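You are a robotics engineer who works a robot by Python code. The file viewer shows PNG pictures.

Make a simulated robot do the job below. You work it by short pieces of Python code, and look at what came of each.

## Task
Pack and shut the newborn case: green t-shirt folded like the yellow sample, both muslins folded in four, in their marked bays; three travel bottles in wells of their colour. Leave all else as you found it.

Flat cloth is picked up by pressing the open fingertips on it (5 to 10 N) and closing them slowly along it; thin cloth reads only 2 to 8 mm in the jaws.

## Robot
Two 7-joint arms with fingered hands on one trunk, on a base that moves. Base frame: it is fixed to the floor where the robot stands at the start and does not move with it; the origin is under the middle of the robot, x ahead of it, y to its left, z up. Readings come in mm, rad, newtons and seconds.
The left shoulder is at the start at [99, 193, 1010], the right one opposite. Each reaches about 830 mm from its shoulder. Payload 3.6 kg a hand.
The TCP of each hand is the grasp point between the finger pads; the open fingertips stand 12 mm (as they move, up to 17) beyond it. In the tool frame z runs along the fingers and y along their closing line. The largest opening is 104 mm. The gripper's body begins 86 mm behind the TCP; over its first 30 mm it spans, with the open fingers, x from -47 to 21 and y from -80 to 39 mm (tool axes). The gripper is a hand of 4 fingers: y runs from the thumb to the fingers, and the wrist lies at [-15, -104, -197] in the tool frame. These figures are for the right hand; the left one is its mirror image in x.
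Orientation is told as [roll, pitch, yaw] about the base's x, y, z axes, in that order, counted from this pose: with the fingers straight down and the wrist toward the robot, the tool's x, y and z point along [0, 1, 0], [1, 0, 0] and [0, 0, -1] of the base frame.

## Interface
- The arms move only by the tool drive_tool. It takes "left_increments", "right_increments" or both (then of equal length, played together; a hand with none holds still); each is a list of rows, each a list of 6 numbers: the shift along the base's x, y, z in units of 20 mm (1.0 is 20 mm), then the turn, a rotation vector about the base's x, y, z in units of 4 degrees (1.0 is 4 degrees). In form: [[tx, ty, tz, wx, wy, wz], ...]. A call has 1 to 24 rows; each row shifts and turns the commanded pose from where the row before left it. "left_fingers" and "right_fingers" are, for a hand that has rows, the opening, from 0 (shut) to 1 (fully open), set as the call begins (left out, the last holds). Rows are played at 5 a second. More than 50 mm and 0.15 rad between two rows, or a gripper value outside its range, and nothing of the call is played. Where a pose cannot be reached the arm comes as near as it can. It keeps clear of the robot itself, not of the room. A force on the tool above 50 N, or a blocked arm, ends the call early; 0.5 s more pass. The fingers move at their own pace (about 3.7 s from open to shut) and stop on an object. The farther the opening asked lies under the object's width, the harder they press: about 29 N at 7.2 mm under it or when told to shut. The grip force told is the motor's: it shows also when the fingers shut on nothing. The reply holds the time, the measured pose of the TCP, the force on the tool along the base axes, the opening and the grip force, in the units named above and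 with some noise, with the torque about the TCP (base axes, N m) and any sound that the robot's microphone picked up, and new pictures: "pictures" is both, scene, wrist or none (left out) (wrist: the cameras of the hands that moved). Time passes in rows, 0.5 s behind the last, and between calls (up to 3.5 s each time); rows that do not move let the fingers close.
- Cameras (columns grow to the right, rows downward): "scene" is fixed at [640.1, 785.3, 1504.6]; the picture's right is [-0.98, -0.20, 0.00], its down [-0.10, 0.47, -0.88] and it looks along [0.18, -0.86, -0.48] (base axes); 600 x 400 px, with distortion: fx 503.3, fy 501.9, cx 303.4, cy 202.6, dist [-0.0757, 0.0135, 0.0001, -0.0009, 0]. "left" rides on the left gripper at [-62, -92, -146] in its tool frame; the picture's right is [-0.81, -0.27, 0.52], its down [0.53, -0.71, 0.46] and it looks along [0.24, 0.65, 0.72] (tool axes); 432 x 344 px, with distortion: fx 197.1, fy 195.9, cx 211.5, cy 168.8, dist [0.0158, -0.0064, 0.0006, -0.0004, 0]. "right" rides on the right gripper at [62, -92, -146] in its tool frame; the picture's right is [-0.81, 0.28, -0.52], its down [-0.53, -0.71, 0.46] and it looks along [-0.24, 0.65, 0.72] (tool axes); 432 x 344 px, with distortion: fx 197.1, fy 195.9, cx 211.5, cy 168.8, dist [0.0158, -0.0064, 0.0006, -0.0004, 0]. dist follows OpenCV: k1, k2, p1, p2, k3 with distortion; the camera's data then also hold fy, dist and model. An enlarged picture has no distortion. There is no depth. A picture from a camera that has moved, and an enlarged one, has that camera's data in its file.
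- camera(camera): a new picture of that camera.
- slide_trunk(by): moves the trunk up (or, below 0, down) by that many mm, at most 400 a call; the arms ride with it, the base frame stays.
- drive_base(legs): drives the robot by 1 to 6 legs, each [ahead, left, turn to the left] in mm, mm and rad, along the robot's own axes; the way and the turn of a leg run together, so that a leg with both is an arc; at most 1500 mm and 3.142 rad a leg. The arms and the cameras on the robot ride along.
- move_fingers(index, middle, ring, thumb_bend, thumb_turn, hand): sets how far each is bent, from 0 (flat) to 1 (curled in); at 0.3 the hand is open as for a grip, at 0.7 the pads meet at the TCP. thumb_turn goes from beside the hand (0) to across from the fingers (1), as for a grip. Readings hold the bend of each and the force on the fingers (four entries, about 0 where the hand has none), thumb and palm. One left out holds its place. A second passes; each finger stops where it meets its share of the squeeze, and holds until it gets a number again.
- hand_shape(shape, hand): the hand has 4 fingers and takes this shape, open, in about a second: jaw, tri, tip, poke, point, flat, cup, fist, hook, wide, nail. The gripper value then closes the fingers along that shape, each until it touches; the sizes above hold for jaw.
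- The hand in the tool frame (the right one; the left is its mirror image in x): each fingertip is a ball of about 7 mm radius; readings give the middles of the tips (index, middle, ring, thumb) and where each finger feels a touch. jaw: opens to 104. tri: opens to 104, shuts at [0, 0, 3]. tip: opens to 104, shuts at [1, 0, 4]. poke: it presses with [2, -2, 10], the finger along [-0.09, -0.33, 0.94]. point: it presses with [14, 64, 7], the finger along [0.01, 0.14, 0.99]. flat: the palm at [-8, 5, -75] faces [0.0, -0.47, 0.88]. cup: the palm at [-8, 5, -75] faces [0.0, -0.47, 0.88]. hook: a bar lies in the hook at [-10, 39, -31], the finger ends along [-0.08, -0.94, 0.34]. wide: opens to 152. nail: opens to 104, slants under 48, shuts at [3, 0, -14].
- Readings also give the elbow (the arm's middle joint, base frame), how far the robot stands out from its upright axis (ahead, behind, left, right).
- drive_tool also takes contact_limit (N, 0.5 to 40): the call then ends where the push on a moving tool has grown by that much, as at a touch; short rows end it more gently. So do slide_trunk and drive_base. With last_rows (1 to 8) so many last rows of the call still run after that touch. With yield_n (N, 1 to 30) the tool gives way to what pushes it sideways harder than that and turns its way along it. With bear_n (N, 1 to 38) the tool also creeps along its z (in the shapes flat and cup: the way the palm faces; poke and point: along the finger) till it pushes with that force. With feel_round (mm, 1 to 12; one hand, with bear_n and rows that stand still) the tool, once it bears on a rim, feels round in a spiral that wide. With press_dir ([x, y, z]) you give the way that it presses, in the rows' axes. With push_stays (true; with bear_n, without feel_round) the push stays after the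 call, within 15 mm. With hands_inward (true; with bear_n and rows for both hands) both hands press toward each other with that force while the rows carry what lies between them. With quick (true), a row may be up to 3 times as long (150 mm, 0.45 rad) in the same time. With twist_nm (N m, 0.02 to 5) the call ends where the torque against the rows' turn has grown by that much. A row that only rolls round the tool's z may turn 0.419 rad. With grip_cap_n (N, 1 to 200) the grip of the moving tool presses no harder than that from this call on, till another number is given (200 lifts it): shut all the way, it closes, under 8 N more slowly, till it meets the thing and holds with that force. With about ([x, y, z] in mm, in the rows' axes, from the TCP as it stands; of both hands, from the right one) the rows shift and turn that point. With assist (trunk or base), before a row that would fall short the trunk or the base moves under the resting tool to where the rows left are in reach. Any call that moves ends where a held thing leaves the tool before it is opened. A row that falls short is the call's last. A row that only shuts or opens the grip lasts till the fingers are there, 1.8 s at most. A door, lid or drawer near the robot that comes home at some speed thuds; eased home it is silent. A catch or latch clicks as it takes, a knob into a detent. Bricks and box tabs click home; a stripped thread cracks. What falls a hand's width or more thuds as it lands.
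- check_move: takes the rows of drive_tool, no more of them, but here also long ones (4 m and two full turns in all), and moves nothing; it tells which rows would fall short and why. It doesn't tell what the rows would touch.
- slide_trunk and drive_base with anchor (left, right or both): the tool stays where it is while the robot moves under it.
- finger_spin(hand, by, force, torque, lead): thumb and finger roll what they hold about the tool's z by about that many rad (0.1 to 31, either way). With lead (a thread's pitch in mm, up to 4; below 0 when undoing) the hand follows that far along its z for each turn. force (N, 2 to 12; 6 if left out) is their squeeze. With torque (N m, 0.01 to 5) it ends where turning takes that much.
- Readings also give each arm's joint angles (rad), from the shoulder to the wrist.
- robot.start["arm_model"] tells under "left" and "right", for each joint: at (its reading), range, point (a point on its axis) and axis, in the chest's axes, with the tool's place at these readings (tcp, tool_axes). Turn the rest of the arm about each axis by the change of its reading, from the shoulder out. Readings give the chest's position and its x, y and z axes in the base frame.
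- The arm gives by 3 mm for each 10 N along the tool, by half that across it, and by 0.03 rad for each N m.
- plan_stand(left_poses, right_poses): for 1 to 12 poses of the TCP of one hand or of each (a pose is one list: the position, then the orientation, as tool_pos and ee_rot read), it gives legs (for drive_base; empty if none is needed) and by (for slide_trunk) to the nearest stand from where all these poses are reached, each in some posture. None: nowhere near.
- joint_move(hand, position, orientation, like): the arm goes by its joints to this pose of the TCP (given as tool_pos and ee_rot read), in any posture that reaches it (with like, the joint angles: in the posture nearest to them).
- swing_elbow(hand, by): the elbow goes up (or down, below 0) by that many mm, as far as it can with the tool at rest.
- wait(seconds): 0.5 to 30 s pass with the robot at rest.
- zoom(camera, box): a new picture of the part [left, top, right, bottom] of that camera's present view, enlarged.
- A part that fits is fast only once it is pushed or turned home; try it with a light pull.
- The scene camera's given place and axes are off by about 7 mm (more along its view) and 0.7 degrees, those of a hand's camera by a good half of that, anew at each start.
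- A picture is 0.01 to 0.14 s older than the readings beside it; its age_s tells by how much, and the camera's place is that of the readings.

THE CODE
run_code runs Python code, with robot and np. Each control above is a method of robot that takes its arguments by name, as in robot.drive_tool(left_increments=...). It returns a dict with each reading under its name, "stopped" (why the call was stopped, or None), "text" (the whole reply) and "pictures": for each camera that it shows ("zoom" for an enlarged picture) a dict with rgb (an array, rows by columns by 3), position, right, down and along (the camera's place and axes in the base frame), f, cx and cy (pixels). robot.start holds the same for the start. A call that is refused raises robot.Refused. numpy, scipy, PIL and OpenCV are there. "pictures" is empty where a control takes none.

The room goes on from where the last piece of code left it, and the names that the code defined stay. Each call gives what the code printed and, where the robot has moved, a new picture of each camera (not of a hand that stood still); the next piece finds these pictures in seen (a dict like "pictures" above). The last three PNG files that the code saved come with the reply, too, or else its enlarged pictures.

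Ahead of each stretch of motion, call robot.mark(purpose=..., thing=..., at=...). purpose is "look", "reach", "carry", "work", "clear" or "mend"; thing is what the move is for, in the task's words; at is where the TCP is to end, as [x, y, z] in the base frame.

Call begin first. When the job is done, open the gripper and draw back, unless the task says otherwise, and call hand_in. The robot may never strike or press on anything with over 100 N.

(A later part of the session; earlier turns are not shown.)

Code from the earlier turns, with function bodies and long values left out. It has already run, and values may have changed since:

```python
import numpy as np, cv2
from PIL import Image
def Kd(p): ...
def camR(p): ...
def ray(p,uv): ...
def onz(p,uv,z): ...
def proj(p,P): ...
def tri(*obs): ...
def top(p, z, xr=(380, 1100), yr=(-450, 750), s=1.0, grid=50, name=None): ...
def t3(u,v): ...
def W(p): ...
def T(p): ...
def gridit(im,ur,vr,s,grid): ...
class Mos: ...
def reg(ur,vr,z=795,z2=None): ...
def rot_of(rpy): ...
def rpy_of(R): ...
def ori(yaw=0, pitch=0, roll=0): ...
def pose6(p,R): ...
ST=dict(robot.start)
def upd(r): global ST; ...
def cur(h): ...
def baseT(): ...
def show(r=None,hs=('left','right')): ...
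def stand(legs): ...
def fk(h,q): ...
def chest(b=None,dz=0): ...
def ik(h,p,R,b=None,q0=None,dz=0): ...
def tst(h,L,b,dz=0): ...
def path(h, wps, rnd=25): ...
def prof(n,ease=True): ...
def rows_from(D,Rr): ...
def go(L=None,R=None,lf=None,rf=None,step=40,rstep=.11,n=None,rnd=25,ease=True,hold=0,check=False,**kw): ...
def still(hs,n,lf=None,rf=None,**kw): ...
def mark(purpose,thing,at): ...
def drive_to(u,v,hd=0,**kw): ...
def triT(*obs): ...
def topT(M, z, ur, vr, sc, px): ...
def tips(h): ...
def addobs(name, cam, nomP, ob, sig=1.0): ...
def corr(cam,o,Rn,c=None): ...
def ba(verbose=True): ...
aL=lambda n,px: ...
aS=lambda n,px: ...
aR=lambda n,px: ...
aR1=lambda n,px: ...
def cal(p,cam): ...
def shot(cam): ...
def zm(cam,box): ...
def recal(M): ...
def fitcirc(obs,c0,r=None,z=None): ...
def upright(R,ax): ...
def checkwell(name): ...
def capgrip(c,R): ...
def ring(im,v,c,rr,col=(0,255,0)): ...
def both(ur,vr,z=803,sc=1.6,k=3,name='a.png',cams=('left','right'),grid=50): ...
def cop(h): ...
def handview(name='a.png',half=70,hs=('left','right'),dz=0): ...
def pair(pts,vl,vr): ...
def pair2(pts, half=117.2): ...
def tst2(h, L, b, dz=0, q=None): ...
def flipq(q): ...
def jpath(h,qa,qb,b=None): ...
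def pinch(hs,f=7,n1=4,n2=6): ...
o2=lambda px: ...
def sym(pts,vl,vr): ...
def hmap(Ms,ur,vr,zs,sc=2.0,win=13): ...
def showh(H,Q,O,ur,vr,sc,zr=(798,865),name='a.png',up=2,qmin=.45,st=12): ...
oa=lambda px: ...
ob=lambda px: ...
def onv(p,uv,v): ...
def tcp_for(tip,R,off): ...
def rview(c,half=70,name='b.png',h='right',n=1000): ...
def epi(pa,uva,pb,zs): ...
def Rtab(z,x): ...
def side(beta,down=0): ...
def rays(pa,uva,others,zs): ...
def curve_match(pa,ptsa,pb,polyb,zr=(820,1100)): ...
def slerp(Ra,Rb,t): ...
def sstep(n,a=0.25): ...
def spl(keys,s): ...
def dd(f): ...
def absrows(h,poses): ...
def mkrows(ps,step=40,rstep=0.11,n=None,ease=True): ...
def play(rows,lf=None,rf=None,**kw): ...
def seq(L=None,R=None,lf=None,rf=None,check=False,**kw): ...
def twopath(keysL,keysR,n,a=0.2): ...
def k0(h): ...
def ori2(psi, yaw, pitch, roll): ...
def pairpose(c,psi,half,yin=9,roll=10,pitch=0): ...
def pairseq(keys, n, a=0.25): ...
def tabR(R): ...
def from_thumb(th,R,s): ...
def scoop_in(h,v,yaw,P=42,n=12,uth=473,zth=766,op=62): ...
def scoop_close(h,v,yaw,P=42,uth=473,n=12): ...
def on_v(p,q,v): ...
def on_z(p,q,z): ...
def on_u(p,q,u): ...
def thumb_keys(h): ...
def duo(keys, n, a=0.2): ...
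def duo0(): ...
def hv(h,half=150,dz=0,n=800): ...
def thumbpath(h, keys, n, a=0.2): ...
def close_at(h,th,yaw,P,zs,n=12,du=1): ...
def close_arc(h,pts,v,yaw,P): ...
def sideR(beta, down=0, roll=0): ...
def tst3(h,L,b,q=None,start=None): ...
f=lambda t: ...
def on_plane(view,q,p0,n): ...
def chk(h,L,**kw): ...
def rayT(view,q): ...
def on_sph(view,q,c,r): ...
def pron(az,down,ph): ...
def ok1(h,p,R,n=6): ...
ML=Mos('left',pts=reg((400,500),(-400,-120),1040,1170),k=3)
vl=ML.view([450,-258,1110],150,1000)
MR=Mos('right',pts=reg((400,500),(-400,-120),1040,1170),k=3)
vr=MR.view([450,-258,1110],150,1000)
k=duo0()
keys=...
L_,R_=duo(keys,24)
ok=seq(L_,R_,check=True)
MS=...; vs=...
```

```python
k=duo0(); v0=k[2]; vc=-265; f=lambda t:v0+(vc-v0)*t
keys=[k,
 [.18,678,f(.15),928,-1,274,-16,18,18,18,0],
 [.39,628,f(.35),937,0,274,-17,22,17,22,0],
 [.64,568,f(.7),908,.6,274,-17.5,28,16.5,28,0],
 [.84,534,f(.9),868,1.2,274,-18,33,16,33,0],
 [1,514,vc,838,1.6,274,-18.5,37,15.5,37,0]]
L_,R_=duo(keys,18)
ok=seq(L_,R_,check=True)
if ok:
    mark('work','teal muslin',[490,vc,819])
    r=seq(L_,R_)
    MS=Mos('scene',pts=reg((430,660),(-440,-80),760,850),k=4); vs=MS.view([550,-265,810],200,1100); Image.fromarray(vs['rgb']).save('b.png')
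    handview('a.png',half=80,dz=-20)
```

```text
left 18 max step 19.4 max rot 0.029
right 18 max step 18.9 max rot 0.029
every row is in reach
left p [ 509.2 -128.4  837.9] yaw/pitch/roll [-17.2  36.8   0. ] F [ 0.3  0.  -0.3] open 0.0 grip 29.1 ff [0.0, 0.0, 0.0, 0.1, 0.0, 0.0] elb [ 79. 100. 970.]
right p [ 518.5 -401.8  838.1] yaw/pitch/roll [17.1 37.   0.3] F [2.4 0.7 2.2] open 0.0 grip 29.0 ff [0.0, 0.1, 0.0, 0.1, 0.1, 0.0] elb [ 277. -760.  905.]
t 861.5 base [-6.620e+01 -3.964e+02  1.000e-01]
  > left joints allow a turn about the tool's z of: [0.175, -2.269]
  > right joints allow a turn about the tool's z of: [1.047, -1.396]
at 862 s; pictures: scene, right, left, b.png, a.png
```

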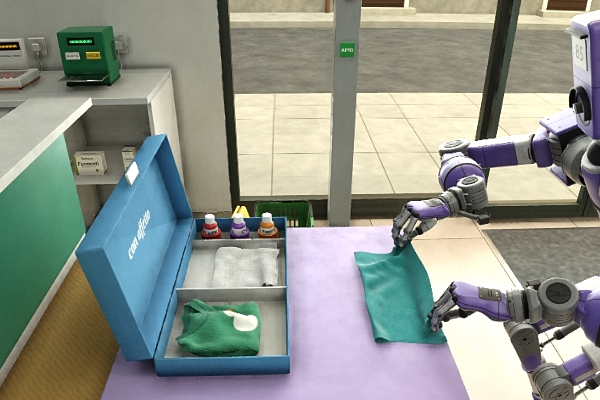

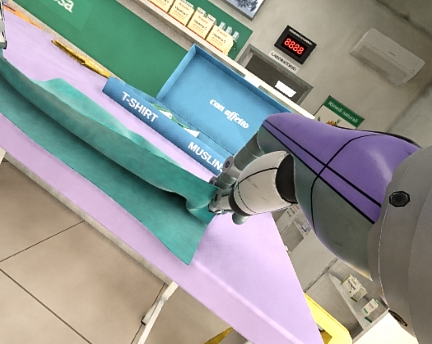

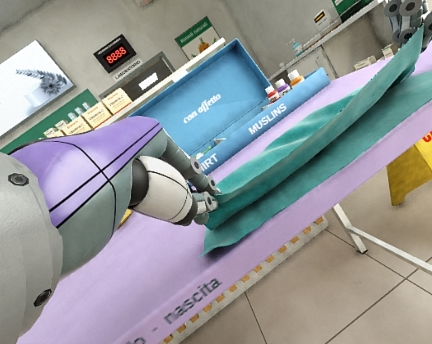

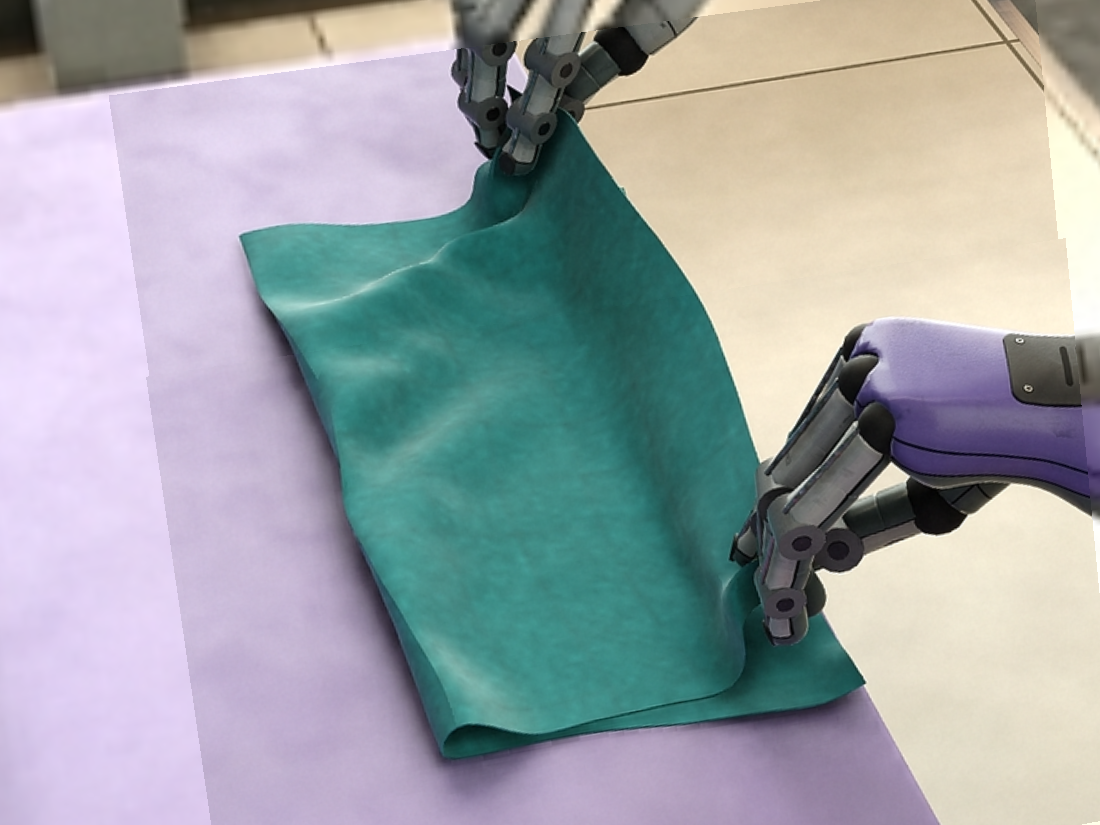

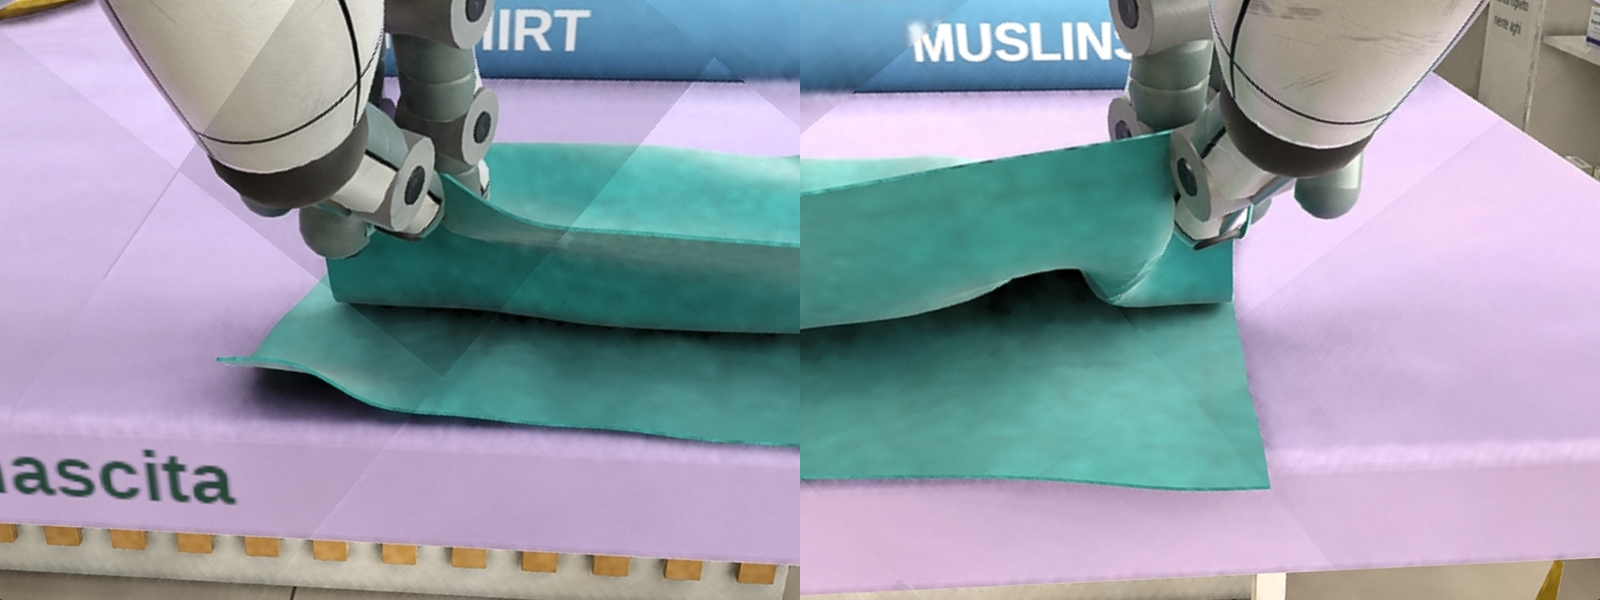

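```python
MR=Mos('right',pts=reg((450,660),(-450,-360),790,850),k=4); vr=MR.view([500,-410,810],70,900)
ML=Mos('left',pts=reg((450,660),(-450,-360),790,850),k=5); vl=ML.view([500,-410,810],70,900)
Image.fromarray(np.hstack([vl['rgb'],vr['rgb']])).save('a.png')
print('fold R',on_z(vs,(240,236),810).round(),'fold L',on_z(vs,(441,745),808).round(),'hem L',on_z(vs,(865,683),808).round(),'hem R',on_z(vs,(624,189),801).round())
```

```text
fold R [ 634. -409.  810.] fold L [ 633. -109.  808.] hem L [493. -98. 808.] hem R [ 475. -411.  801.]
at 862 s; pictures: a.png
```

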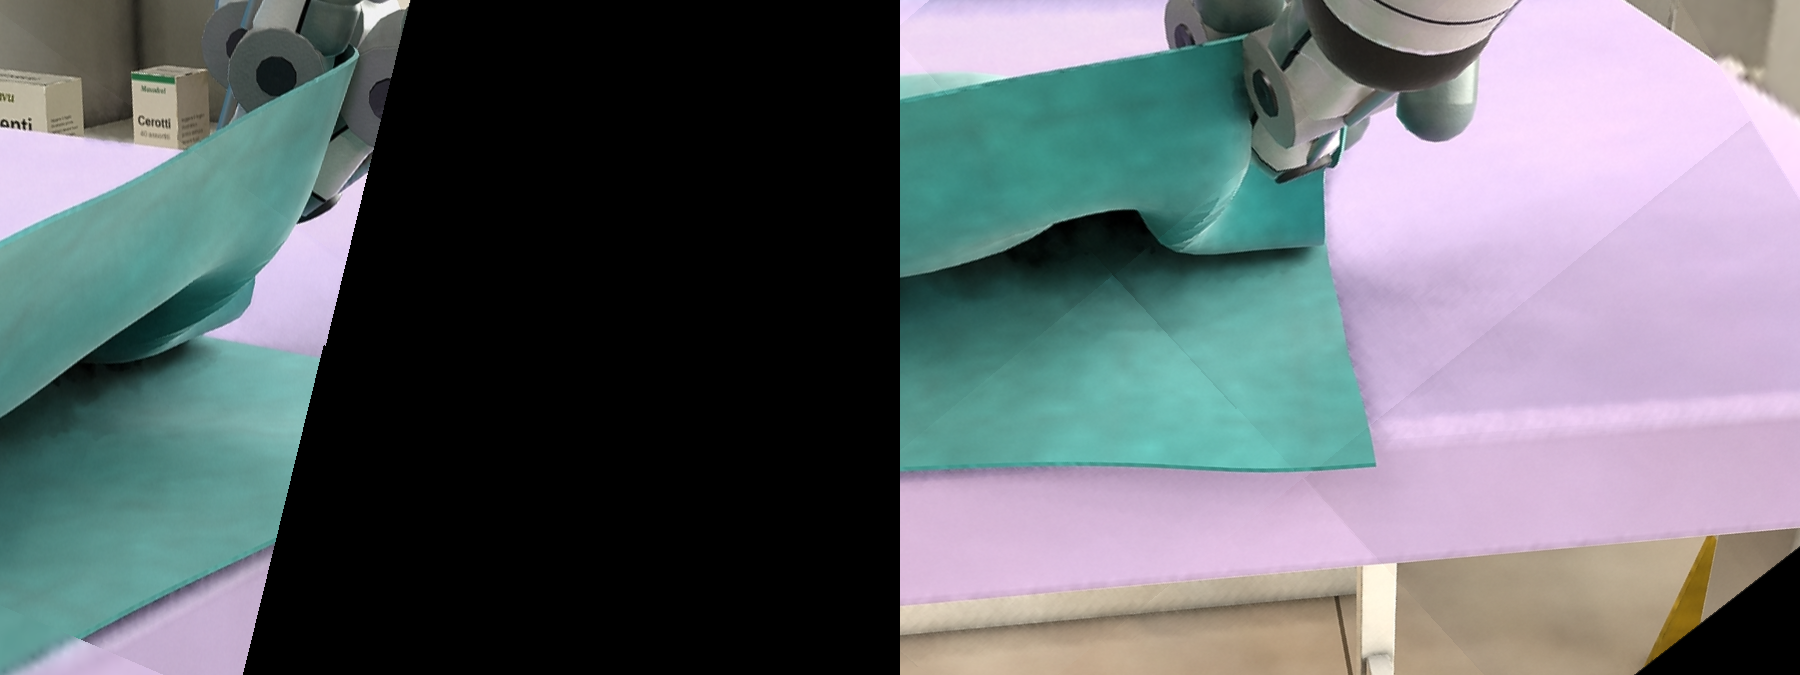

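```python
print('C',triT((vs,(624,189)),(vr,(476,465))), on_z(vr,(476,465),801).round(1))
print('side edge on table',[on_z(vr,q,802).round(1).tolist() for q in ((470,420),(445,330),(428,250))])
print('table edge',on_z(vr,(700,418),799.5).round(1))
print(tips('right').round(1))
```

```text
C (array([ 475.4, -409.9,  802.5]), [0.7, 0.7]) [ 478.4 -410.8  801. ]
side edge on table [[488.6, -411.5, 802.0], [516.9, -411.5, 802.0], [549.8, -412.5, 802.0]]
table edge [ 488.  -447.4  799.5]
[[ 522.4 -393.4  836.8]
 [ 527.2 -409.2  836.6]
 [ 526.7 -428.   838.3]
 [ 521.4 -402.3  836.3]]
at 862 s; pictures: none, as the robot has not moved
```

```python
RL,RR=ori(-17,32),ori(17,32)
pL=np.array([503,-126,815.]); pR=np.array([503,-401.5,815.])
r=go(L=[(pL,RL)],R=[(pR,RR)],n=5)
if not r['stopped']:
    pl,_=cur('left'); pr,_=cur('right')
    S=[0,0,0,0]+list(sstep(7,.3))
    r=seq([(pl+np.array([-10,0,0])*t,RL) for t in S],[(pr+np.array([-12,0,0])*t,RR) for t in S],bear_n=2.5)
    print(tips('left').round(1),tips('right').round(1))
    MS=Mos('scene',pts=reg((430,660),(-440,-80),760,850),k=4); vs=MS.view([550,-265,810],200,1100); Image.fromarray(vs['rgb']).save('b.png')
    MR=Mos('right',pts=reg((450,520),(-450,-360),770,830),k=4); vr=MR.view([480,-405,800],55,900)
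    MS=Mos('scene',pts=reg((440,540),(-440,-360),770,830),k=6); vs2=MS.view([480,-405,800],55,900)
    Image.fromarray(np.hstack([vr['rgb'],vs2['rgb']])).save('a.png')
```

```text
left p [ 503.6 -125.2  815.8] yaw/pitch/roll [-16.6  32.1  -0.2] F [ 0.3 -1.1  0.9] open 0.0 grip 28.8 ff [0.0, 0.0, 0.0, 0.1, 0.0, 0.0] elb [ 81.  99. 968.]
right p [ 502.6 -401.2  815. ] yaw/pitch/roll [17.3 32.3 -0.2] F [2.4 1.6 2.8] open 0.0 grip 28.9 ff [0.0, 0.0, 0.1, 0.0, 0.1, 0.1] elb [ 280. -758.  903.]
t 863.2 base [-6.620e+01 -3.964e+02  1.000e-01]
  > left joints allow a turn about the tool's z of: [0.175, -2.269]
  > right joints allow a turn about the tool's z of: [1.571, -1.222]
left p [ 497.  -126.8  811.8] yaw/pitch/roll [-17.1  32.3   0.2] F [ 1.4 -0.6  4. ] open 0.0 grip 28.6 ff [0.1, 0.0, 0.1, 0.0, 0.0, 0.0] elb [ 77. 100. 970.]
right p [ 494.5 -400.9  812.3] yaw/pitch/roll [16.6 32.   0. ] F [3.7 1.3 6. ] open 0.0 grip 29.4 ff [0.0, 0.0, 0.0, 0.0, 0.0, 0.0] elb [ 278. -756.  899.]
t 865.6 base [-6.620e+01 -3.964e+02  1.000e-01]
  > left joints allow a turn about the tool's z of: [0.175, -2.269]
  > right joints allow a turn about the tool's z of: [0.873, -1.396]
[[ 503.8 -137.   811.2]
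 [ 492.  -115.3  809. ]
 [ 505.4 -101.3  811.1]
 [ 498.2 -128.9  811.8]] [[ 498.3 -392.5  810.4]
 [ 503.  -408.4  810.3]
 [ 502.4 -427.1  812.6]
 [ 497.2 -401.4  811. ]]
at 866 s; pictures: scene, right, left, b.png, a.png
```

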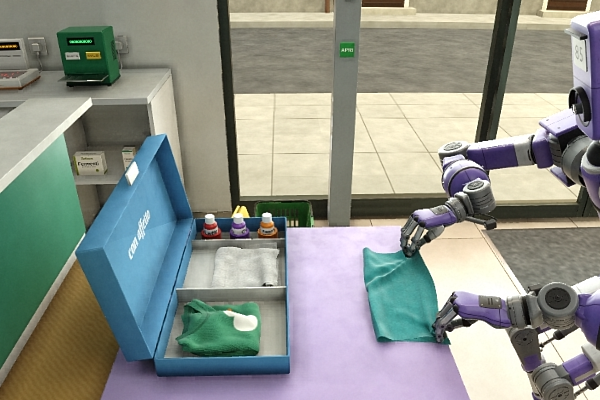

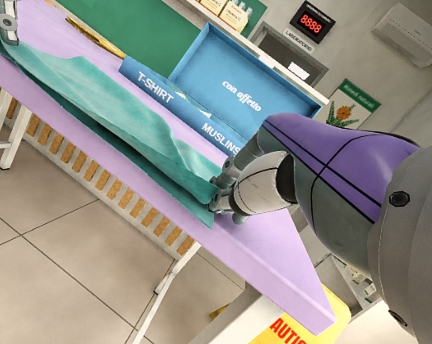

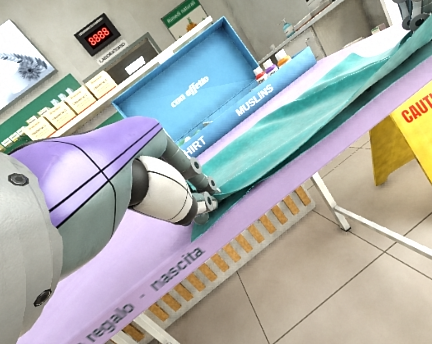

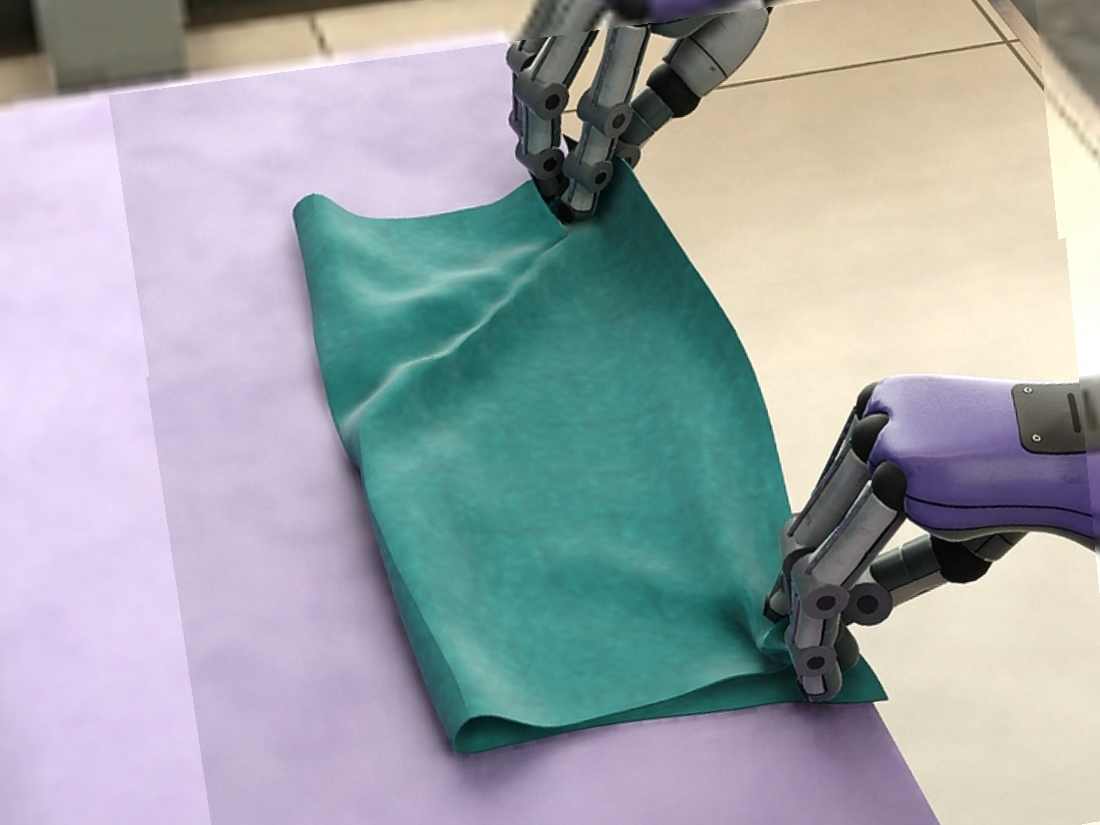

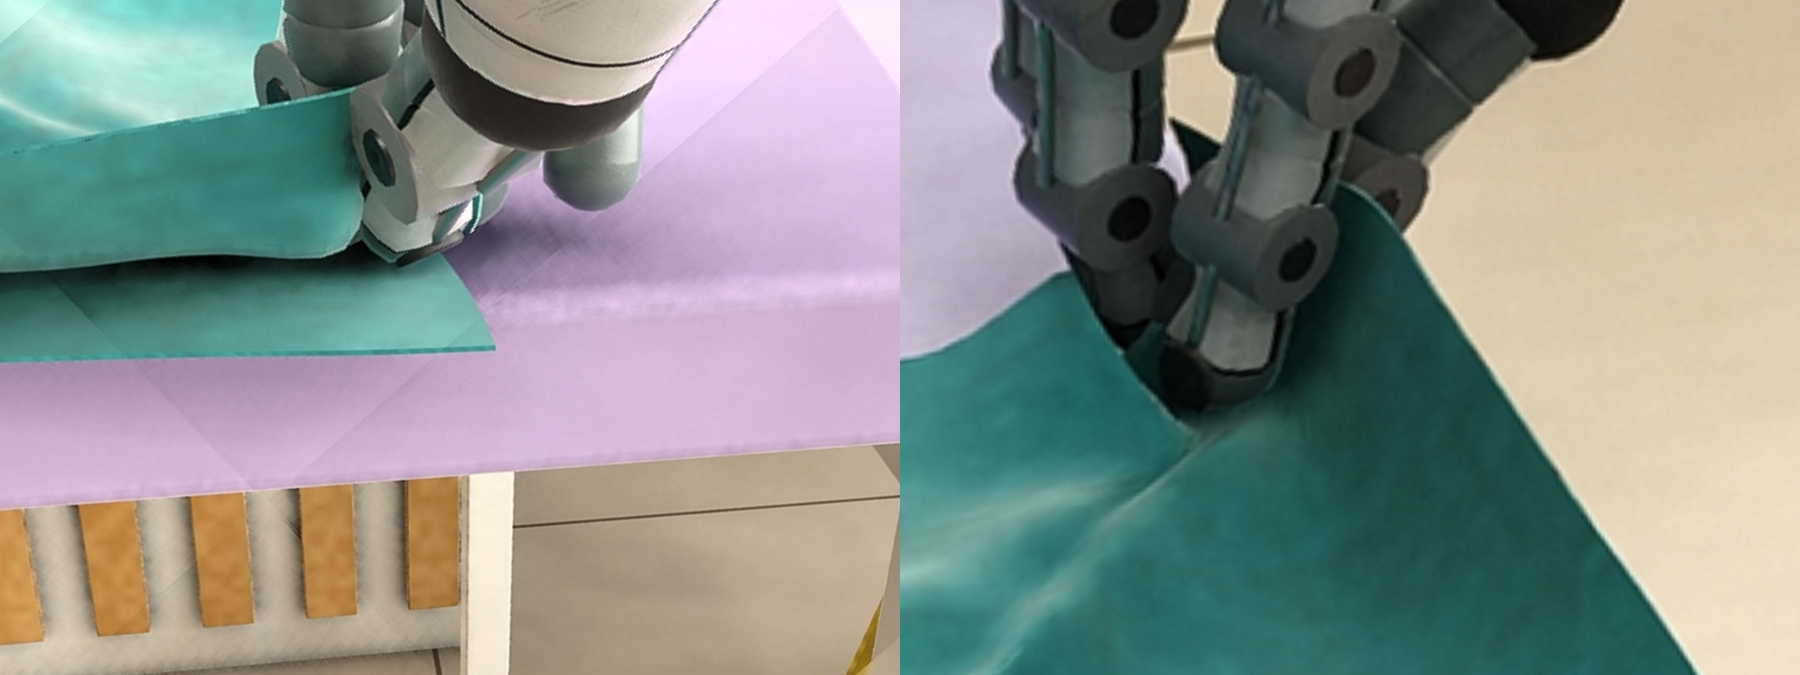

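```python
print('C',[on_z(vr,(495,348),z).round(1).tolist() for z in (803,801,799,797)],'edge',on_z(vr,(700,290),799.5).round(1))
print('fold R',[on_z(vs,(305,198),z).round().tolist() for z in (810,820,830)],'hemL',on_z(vs,(887,699),805).round(),'foldL',on_z(vs,(454,740),808).round())
ML=Mos('left',pts=reg((460,660),(-450,-300),790,850),k=5); vl=ML.view([550,-400,810],110,1000)
Image.fromarray(vl['rgb']).save('a.png')
```

```text
C [[471.4, -409.1, 803.0], [474.9, -409.7, 801.0], [478.4, -410.3, 799.0], [481.9, -410.9, 797.0]] edge [ 489.2 -439.3  799.5]
fold R [[603.0, -428.0, 810.0], [606.0, -414.0, 820.0], [609.0, -399.0, 830.0]] hemL [487. -91. 805.] foldL [ 629. -110.  808.]
at 866 s; pictures: a.png
```

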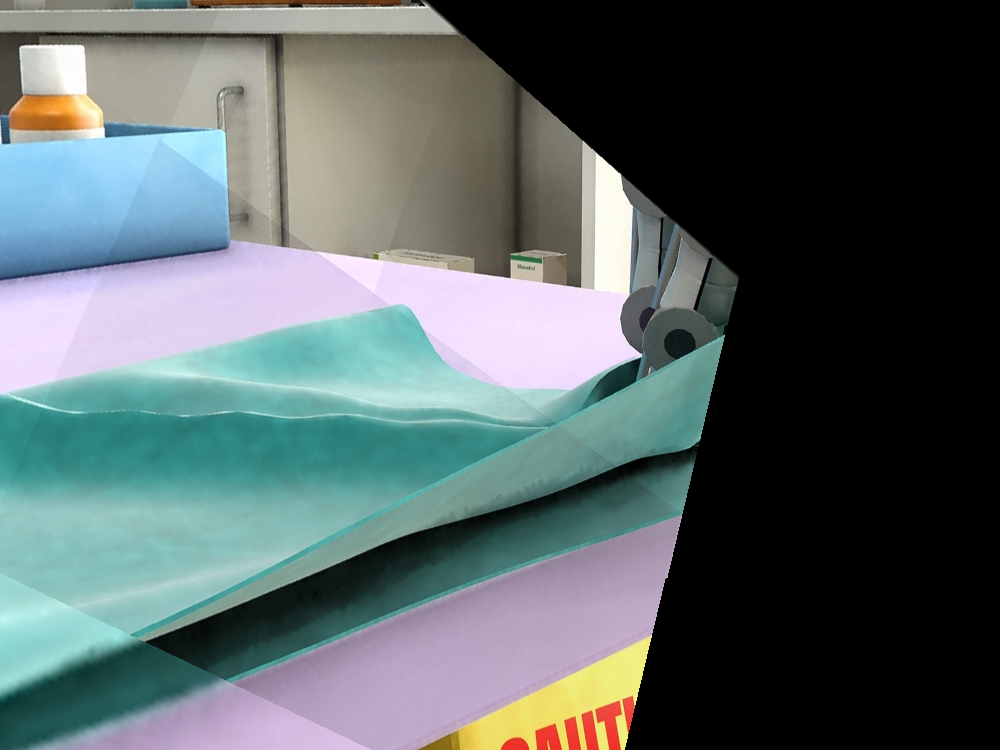

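```python
pr,Rr=cur('right'); RG=ori(8,26,20); offRing=Rr.T@W(tips('right')[2]-pr); print(offRing.round(1))
A=tabR(RG); tcp=np.array([508,-402,811.5])-A@offRing; print(tcp.round(1))
for nm,o in zip('imrt',ST['right_fingertips']): print(nm,(tcp+A@np.array(o)).round(1))
s=sstep(12,.2)
K=spl([[0,*pr,0],[.22,*(pr+[1,2,9]),.1],[.75,*(tcp+[0,-1,7]),.95],[1,*tcp,1]],s); R_=[(k[:3],slerp(Rr,RG,float(np.clip(k[3],0,1)))) for k in K]
tl,_=thumb_keys('left')
Lp=thumbpath('left',[[.2,*(tl+[-2,0,2]),-17,32,12],[.45,*(tl+[-18,2,2]),-15,32,19],[.7,450,-125,826,-12,34,24],[1,425,-160,835,-8,42,25]],12)
if seq(Lp,R_,check=True):
    mark('work','teal muslin',tcp-[12,0,0])
    r=seq(Lp,R_,lf=36); print(tips('right').round(1))
    MR=Mos('right',pts=reg((450,540),(-450,-350),770,830),k=4); vr=MR.view([495,-395,805],55,900)
    MS=Mos('scene',pts=reg((430,660),(-440,-80),760,850),k=4); vs=MS.view([550,-265,810],200,900)
    Image.fromarray(np.hstack([vr['rgb'],vs['rgb']])).save('a.png')
```

```text
[-27.4   0.2  -0.2]
[ 500.2 -377.   819.7]
i [ 503.7 -368.3  819.5]
m [ 508.2 -383.3  814.3]
r [ 508.  -402.   811.5]
t [ 502.6 -377.1  817.8]
left 12 max step 15.2 max rot 0.052
right 12 max step 5.6 max rot 0.069
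left hand would fall short: row 12 (row 12: joint 4 at its end (1 is at the shoulder); short by 7.0 mm and 0.017 rad; the last pose is in reach with the trunk moved by 50.0 mm; with assist the robot looks for a place from which the rows are in reach)
at 866 s; pictures: scene
```

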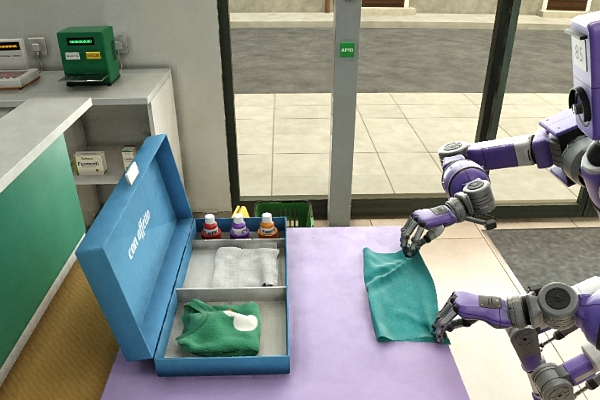

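```python
Lp=thumbpath('left',[[.2,*(tl+[-2,0,2]),-17,32,12],[.45,*(tl+[-16,2,2]),-15,32,19],[.72,458,-126,824,-12,30,24],[1,442,-135,836,-8,28,25]],12)
if seq(Lp,R_,check=True):
    mark('work','teal muslin',tcp-[12,0,0])
    r=seq(Lp,R_,lf=36); print(tips('right').round(1))
    MR=Mos('right',pts=reg((450,540),(-450,-350),770,830),k=4); vr=MR.view([495,-395,805],55,900)
    MS=Mos('scene',pts=reg((430,660),(-440,-80),760,850),k=4); vs=MS.view([550,-265,810],200,900)
    Image.fromarray(np.hstack([vr['rgb'],vs['rgb']])).save('a.png')
```

```text
left 12 max step 9.8 max rot 0.027
right 12 max step 5.6 max rot 0.069
every row is in reach
left p [ 463.1 -137.4  847.5] yaw/pitch/roll [-7.7 27.7 -0.2] F [ 0.6 -0.2 -0.1] open 35.3 grip 0.1 ff [0.0, 0.1, 0.0, 0.0, 0.0, 0.0] elb [ 73. 102. 986.]
right p [ 499.8 -377.   817.8] yaw/pitch/roll [ 8.2 26.  19.7] F [1.5 1.2 3.2] open 0.0 grip 28.5 ff [0.0, 0.0, 1.9, 0.0, 0.1, 0.0] elb [ 273. -760.  893.]
t 869.2 base [-6.620e+01 -3.964e+02  1.000e-01]
  > left joints allow a turn about the tool's z of: [0.349, -1.92]
  > right joints allow a turn about the tool's z of: [1.745, -5.934]
[[ 503.2 -368.3  817.6]
 [ 507.8 -383.3  812.5]
 [ 507.6 -402.   809.8]
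 [ 501.8 -376.8  815.7]]
at 869 s; pictures: scene, right, left, a.png
```

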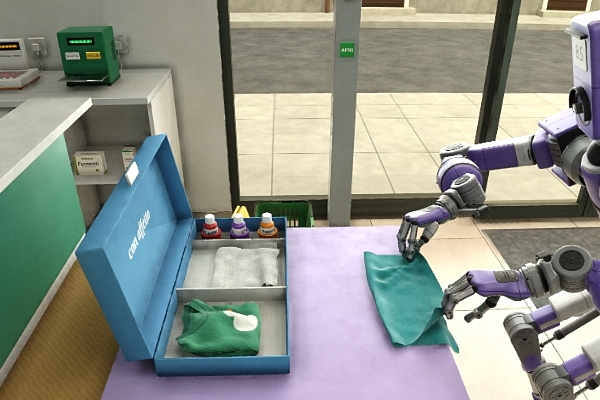

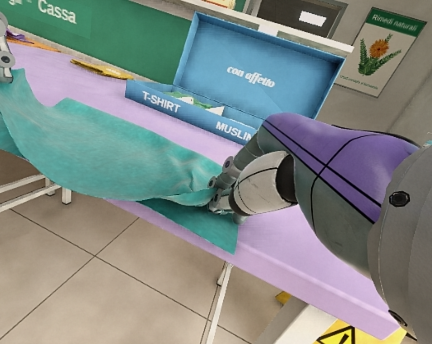

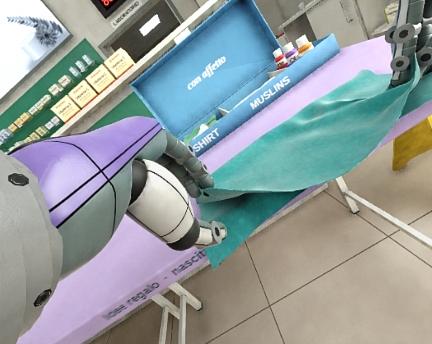

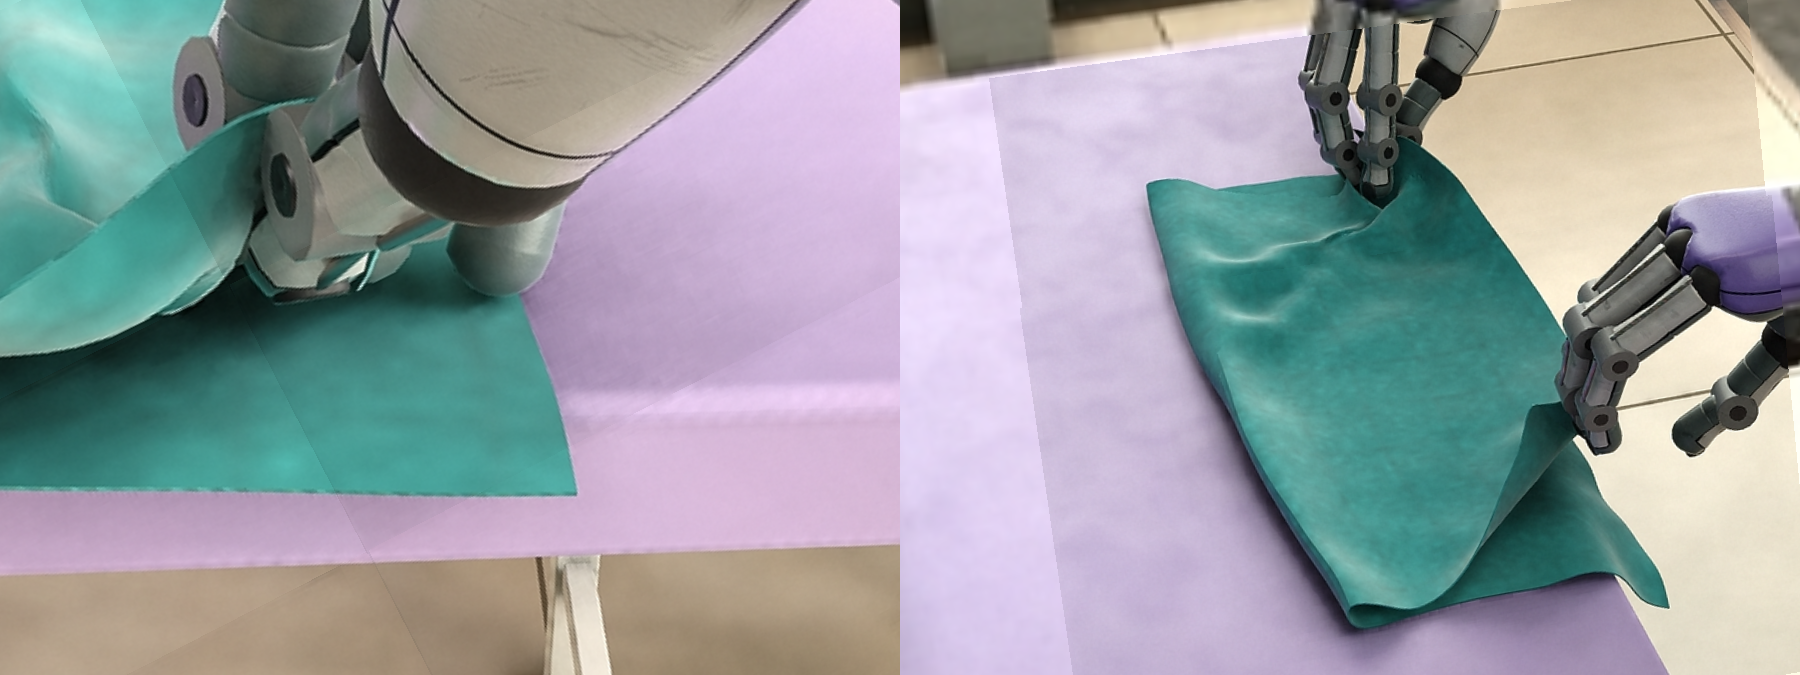

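```python
print('C',[on_z(vr,(577,494),z).round(1).tolist() for z in (803,800,797,794,791)],'edge',on_z(vr,(750,397),799.5).round(1))
print(tips('left').round(1), ST['left_touch'] if 'left_touch' in ST else None)
ML=Mos('left',pts=reg((450,530),(-180,-100),820,890),k=6); vl=ML.view([487,-138,855],40,900)
MS=Mos('scene',pts=reg((440,540),(-180,-90),820,890),k=6); vs2=MS.view([487,-135,855],50,900)
Image.fromarray(np.hstack([vl['rgb'],vs2['rgb']])).save('a.png')
MR=Mos('right',pts=reg((450,530),(-180,-100),820,890),k=6); vr2=MR.view([487,-138,850],70,900); Image.fromarray(vr2['rgb']).save('b.png')
print('foldL',on_z(vs,(449,615),808).round(),'foldR',on_z(vs,(250,182),815).round(),'hemL',on_v(vs,(768,607),-97).round())
```

```text
C [[468.6, -407.5, 803.0], [471.8, -408.0, 800.0], [475.0, -408.6, 797.0], [478.1, -409.1, 794.0], [481.3, -409.7, 791.0]] edge [ 488.3 -431.3  799.5]
[[ 486.5 -146.5  855.5]
 [ 488.5 -129.5  855.4]
 [ 488.8 -113.1  859.6]
 [ 441.9 -134.7  833.4]] [None, None, None, [3.6, -19.9, 11.2]]
foldL [601. -96. 808.] foldR [ 608. -404.  815.] hemL [464. -97. 775.]
at 869 s; pictures: a.png, b.png
```

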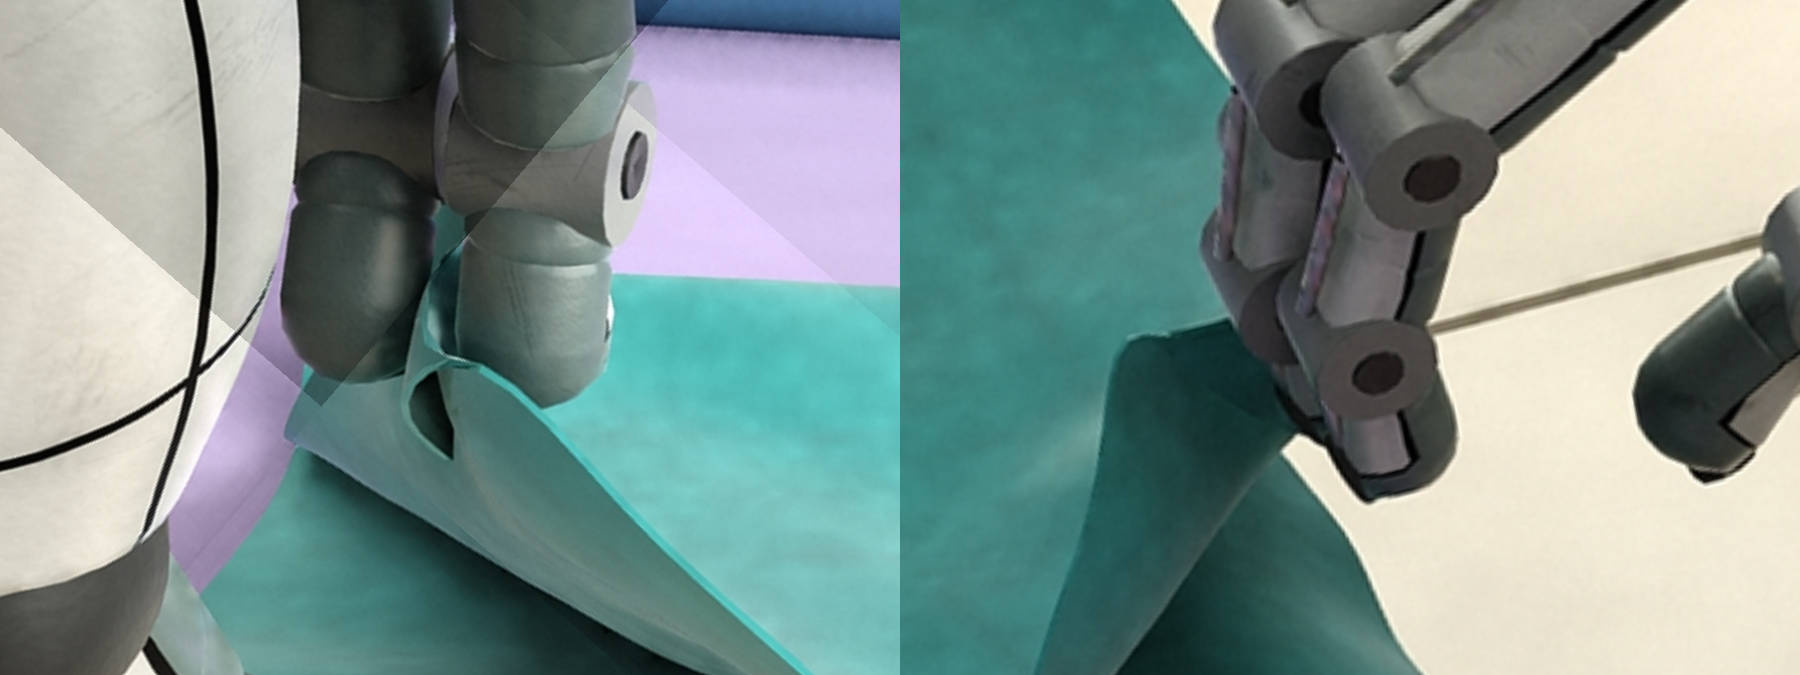

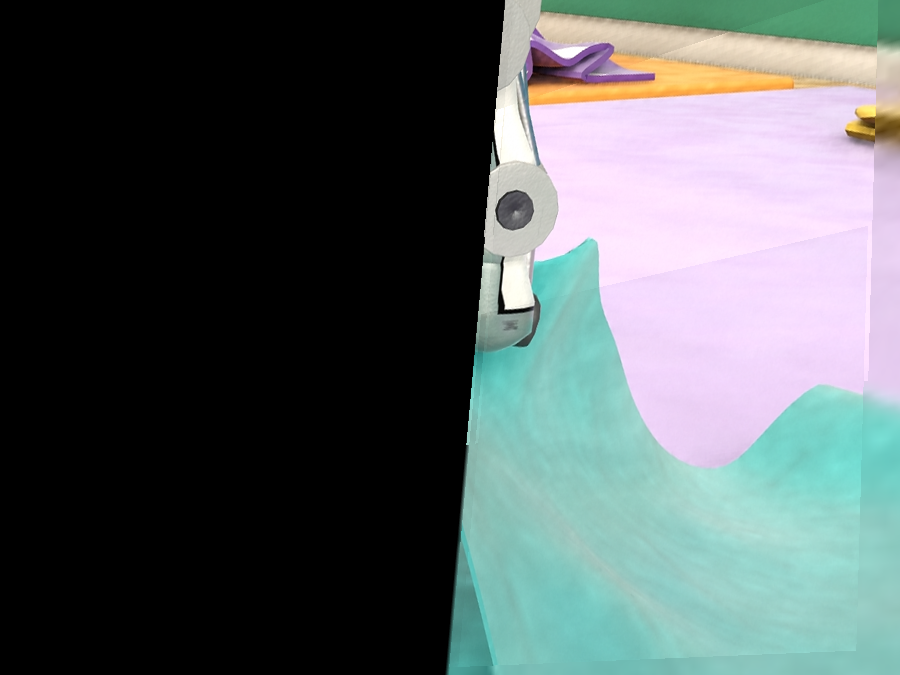

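```python
mark('clear','teal muslin',cur('left')[0])
r=upd(robot.move_fingers(hand='left',index=0.25)); show(r,('left','right')); print(tips('left').round())
ML=Mos('left',pts=reg((440,560),(-200,-80),790,890),k=4); vl=ML.view([490,-138,840],80,900)
MS=Mos('scene',pts=reg((430,660),(-440,-80),760,880),k=4); vs=MS.view([540,-245,820],200,900)
Image.fromarray(np.hstack([vl['rgb'],vs['rgb']])).save('a.png')
```

```text
left p [ 463.2 -137.5  847.7] yaw/pitch/roll [-7.7 27.8 -0.2] F [ 0.4 -0.2 -0.1] open 70.7 grip 0.0 ff [0.0, 0.0, 0.0, 0.0, 0.1, 0.0] elb [ 73. 102. 986.]
right p [ 499.8 -377.   817.8] yaw/pitch/roll [ 8.2 26.  19.7] F [1.7 1.3 3.3] open 0.0 grip 28.9 ff [0.0, 0.0, 1.9, 0.0, 0.1, 0.0] elb [ 273. -760.  893.]
t 870.5 base [-6.620e+01 -3.964e+02  1.000e-01]
[[ 515. -152.  874.]
 [ 489. -130.  856.]
 [ 489. -113.  860.]
 [ 442. -135.  834.]]
at 870 s; pictures: scene, left, a.png
```

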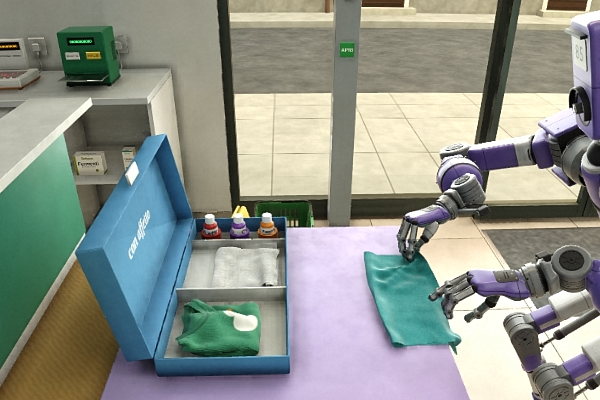

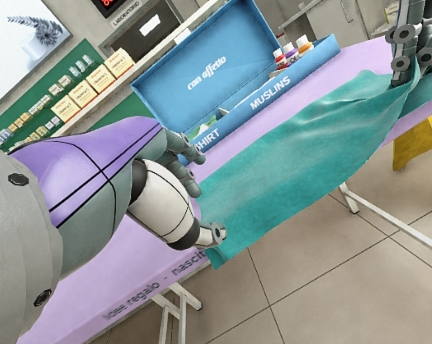

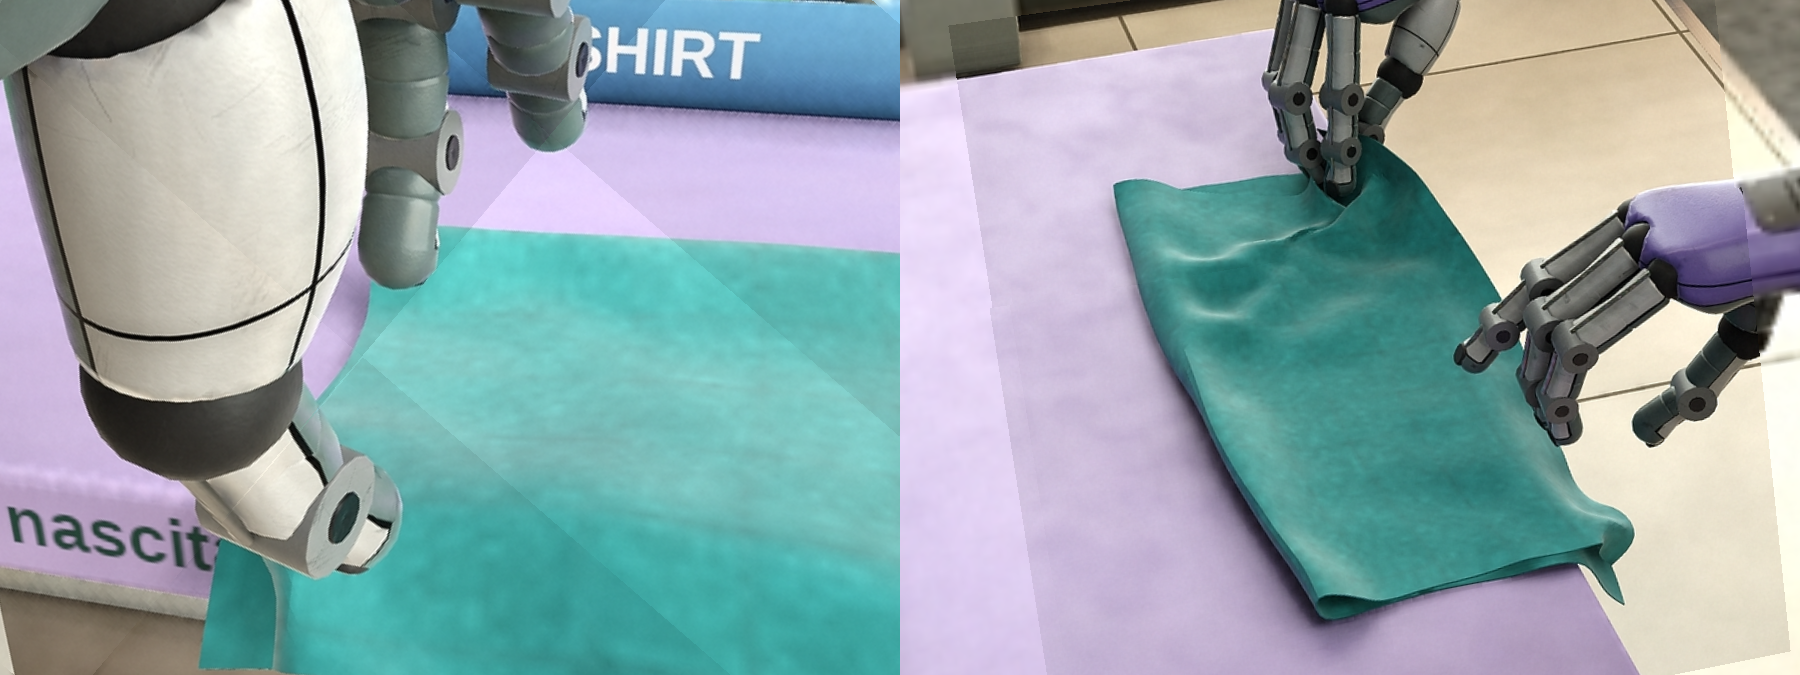

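```python
MR=Mos('right',pts=reg((450,540),(-450,-350),770,830),k=4); vr=MR.view([485,-398,803],45,900)
ML=Mos('left',pts=reg((450,540),(-450,-350),770,840),k=6); vl=ML.view([485,-398,803],60,900)
Image.fromarray(np.hstack([vl['rgb'],vr['rgb']])).save('a.png')
```

```text
at 870 s; pictures: a.png
```

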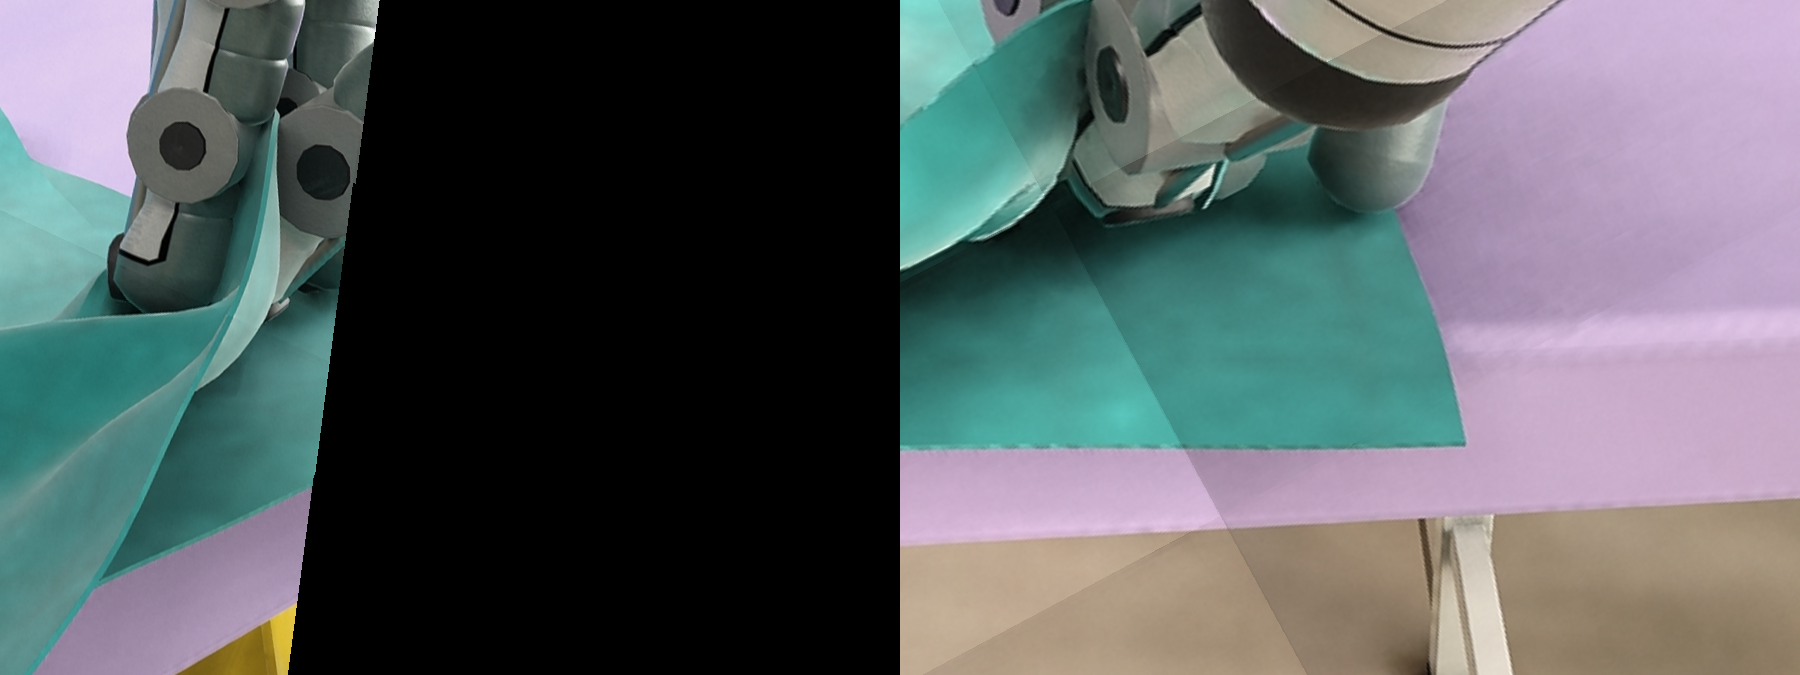

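```python
curve_match(vl,[(120,573),(200,537),(305,490)],vr,[(-200,452),(0,450),(300,448),(565,445)],(780,815))
```

```text
(120, 573) [ 480.7 -334.   797.4] 9.9
(200, 537) [ 476.1 -342.4  800.2] 1.5
(305, 490) [ 476.8 -360.8  798.4] 2.1
at 870 s; pictures: none, as the robot has not moved
```

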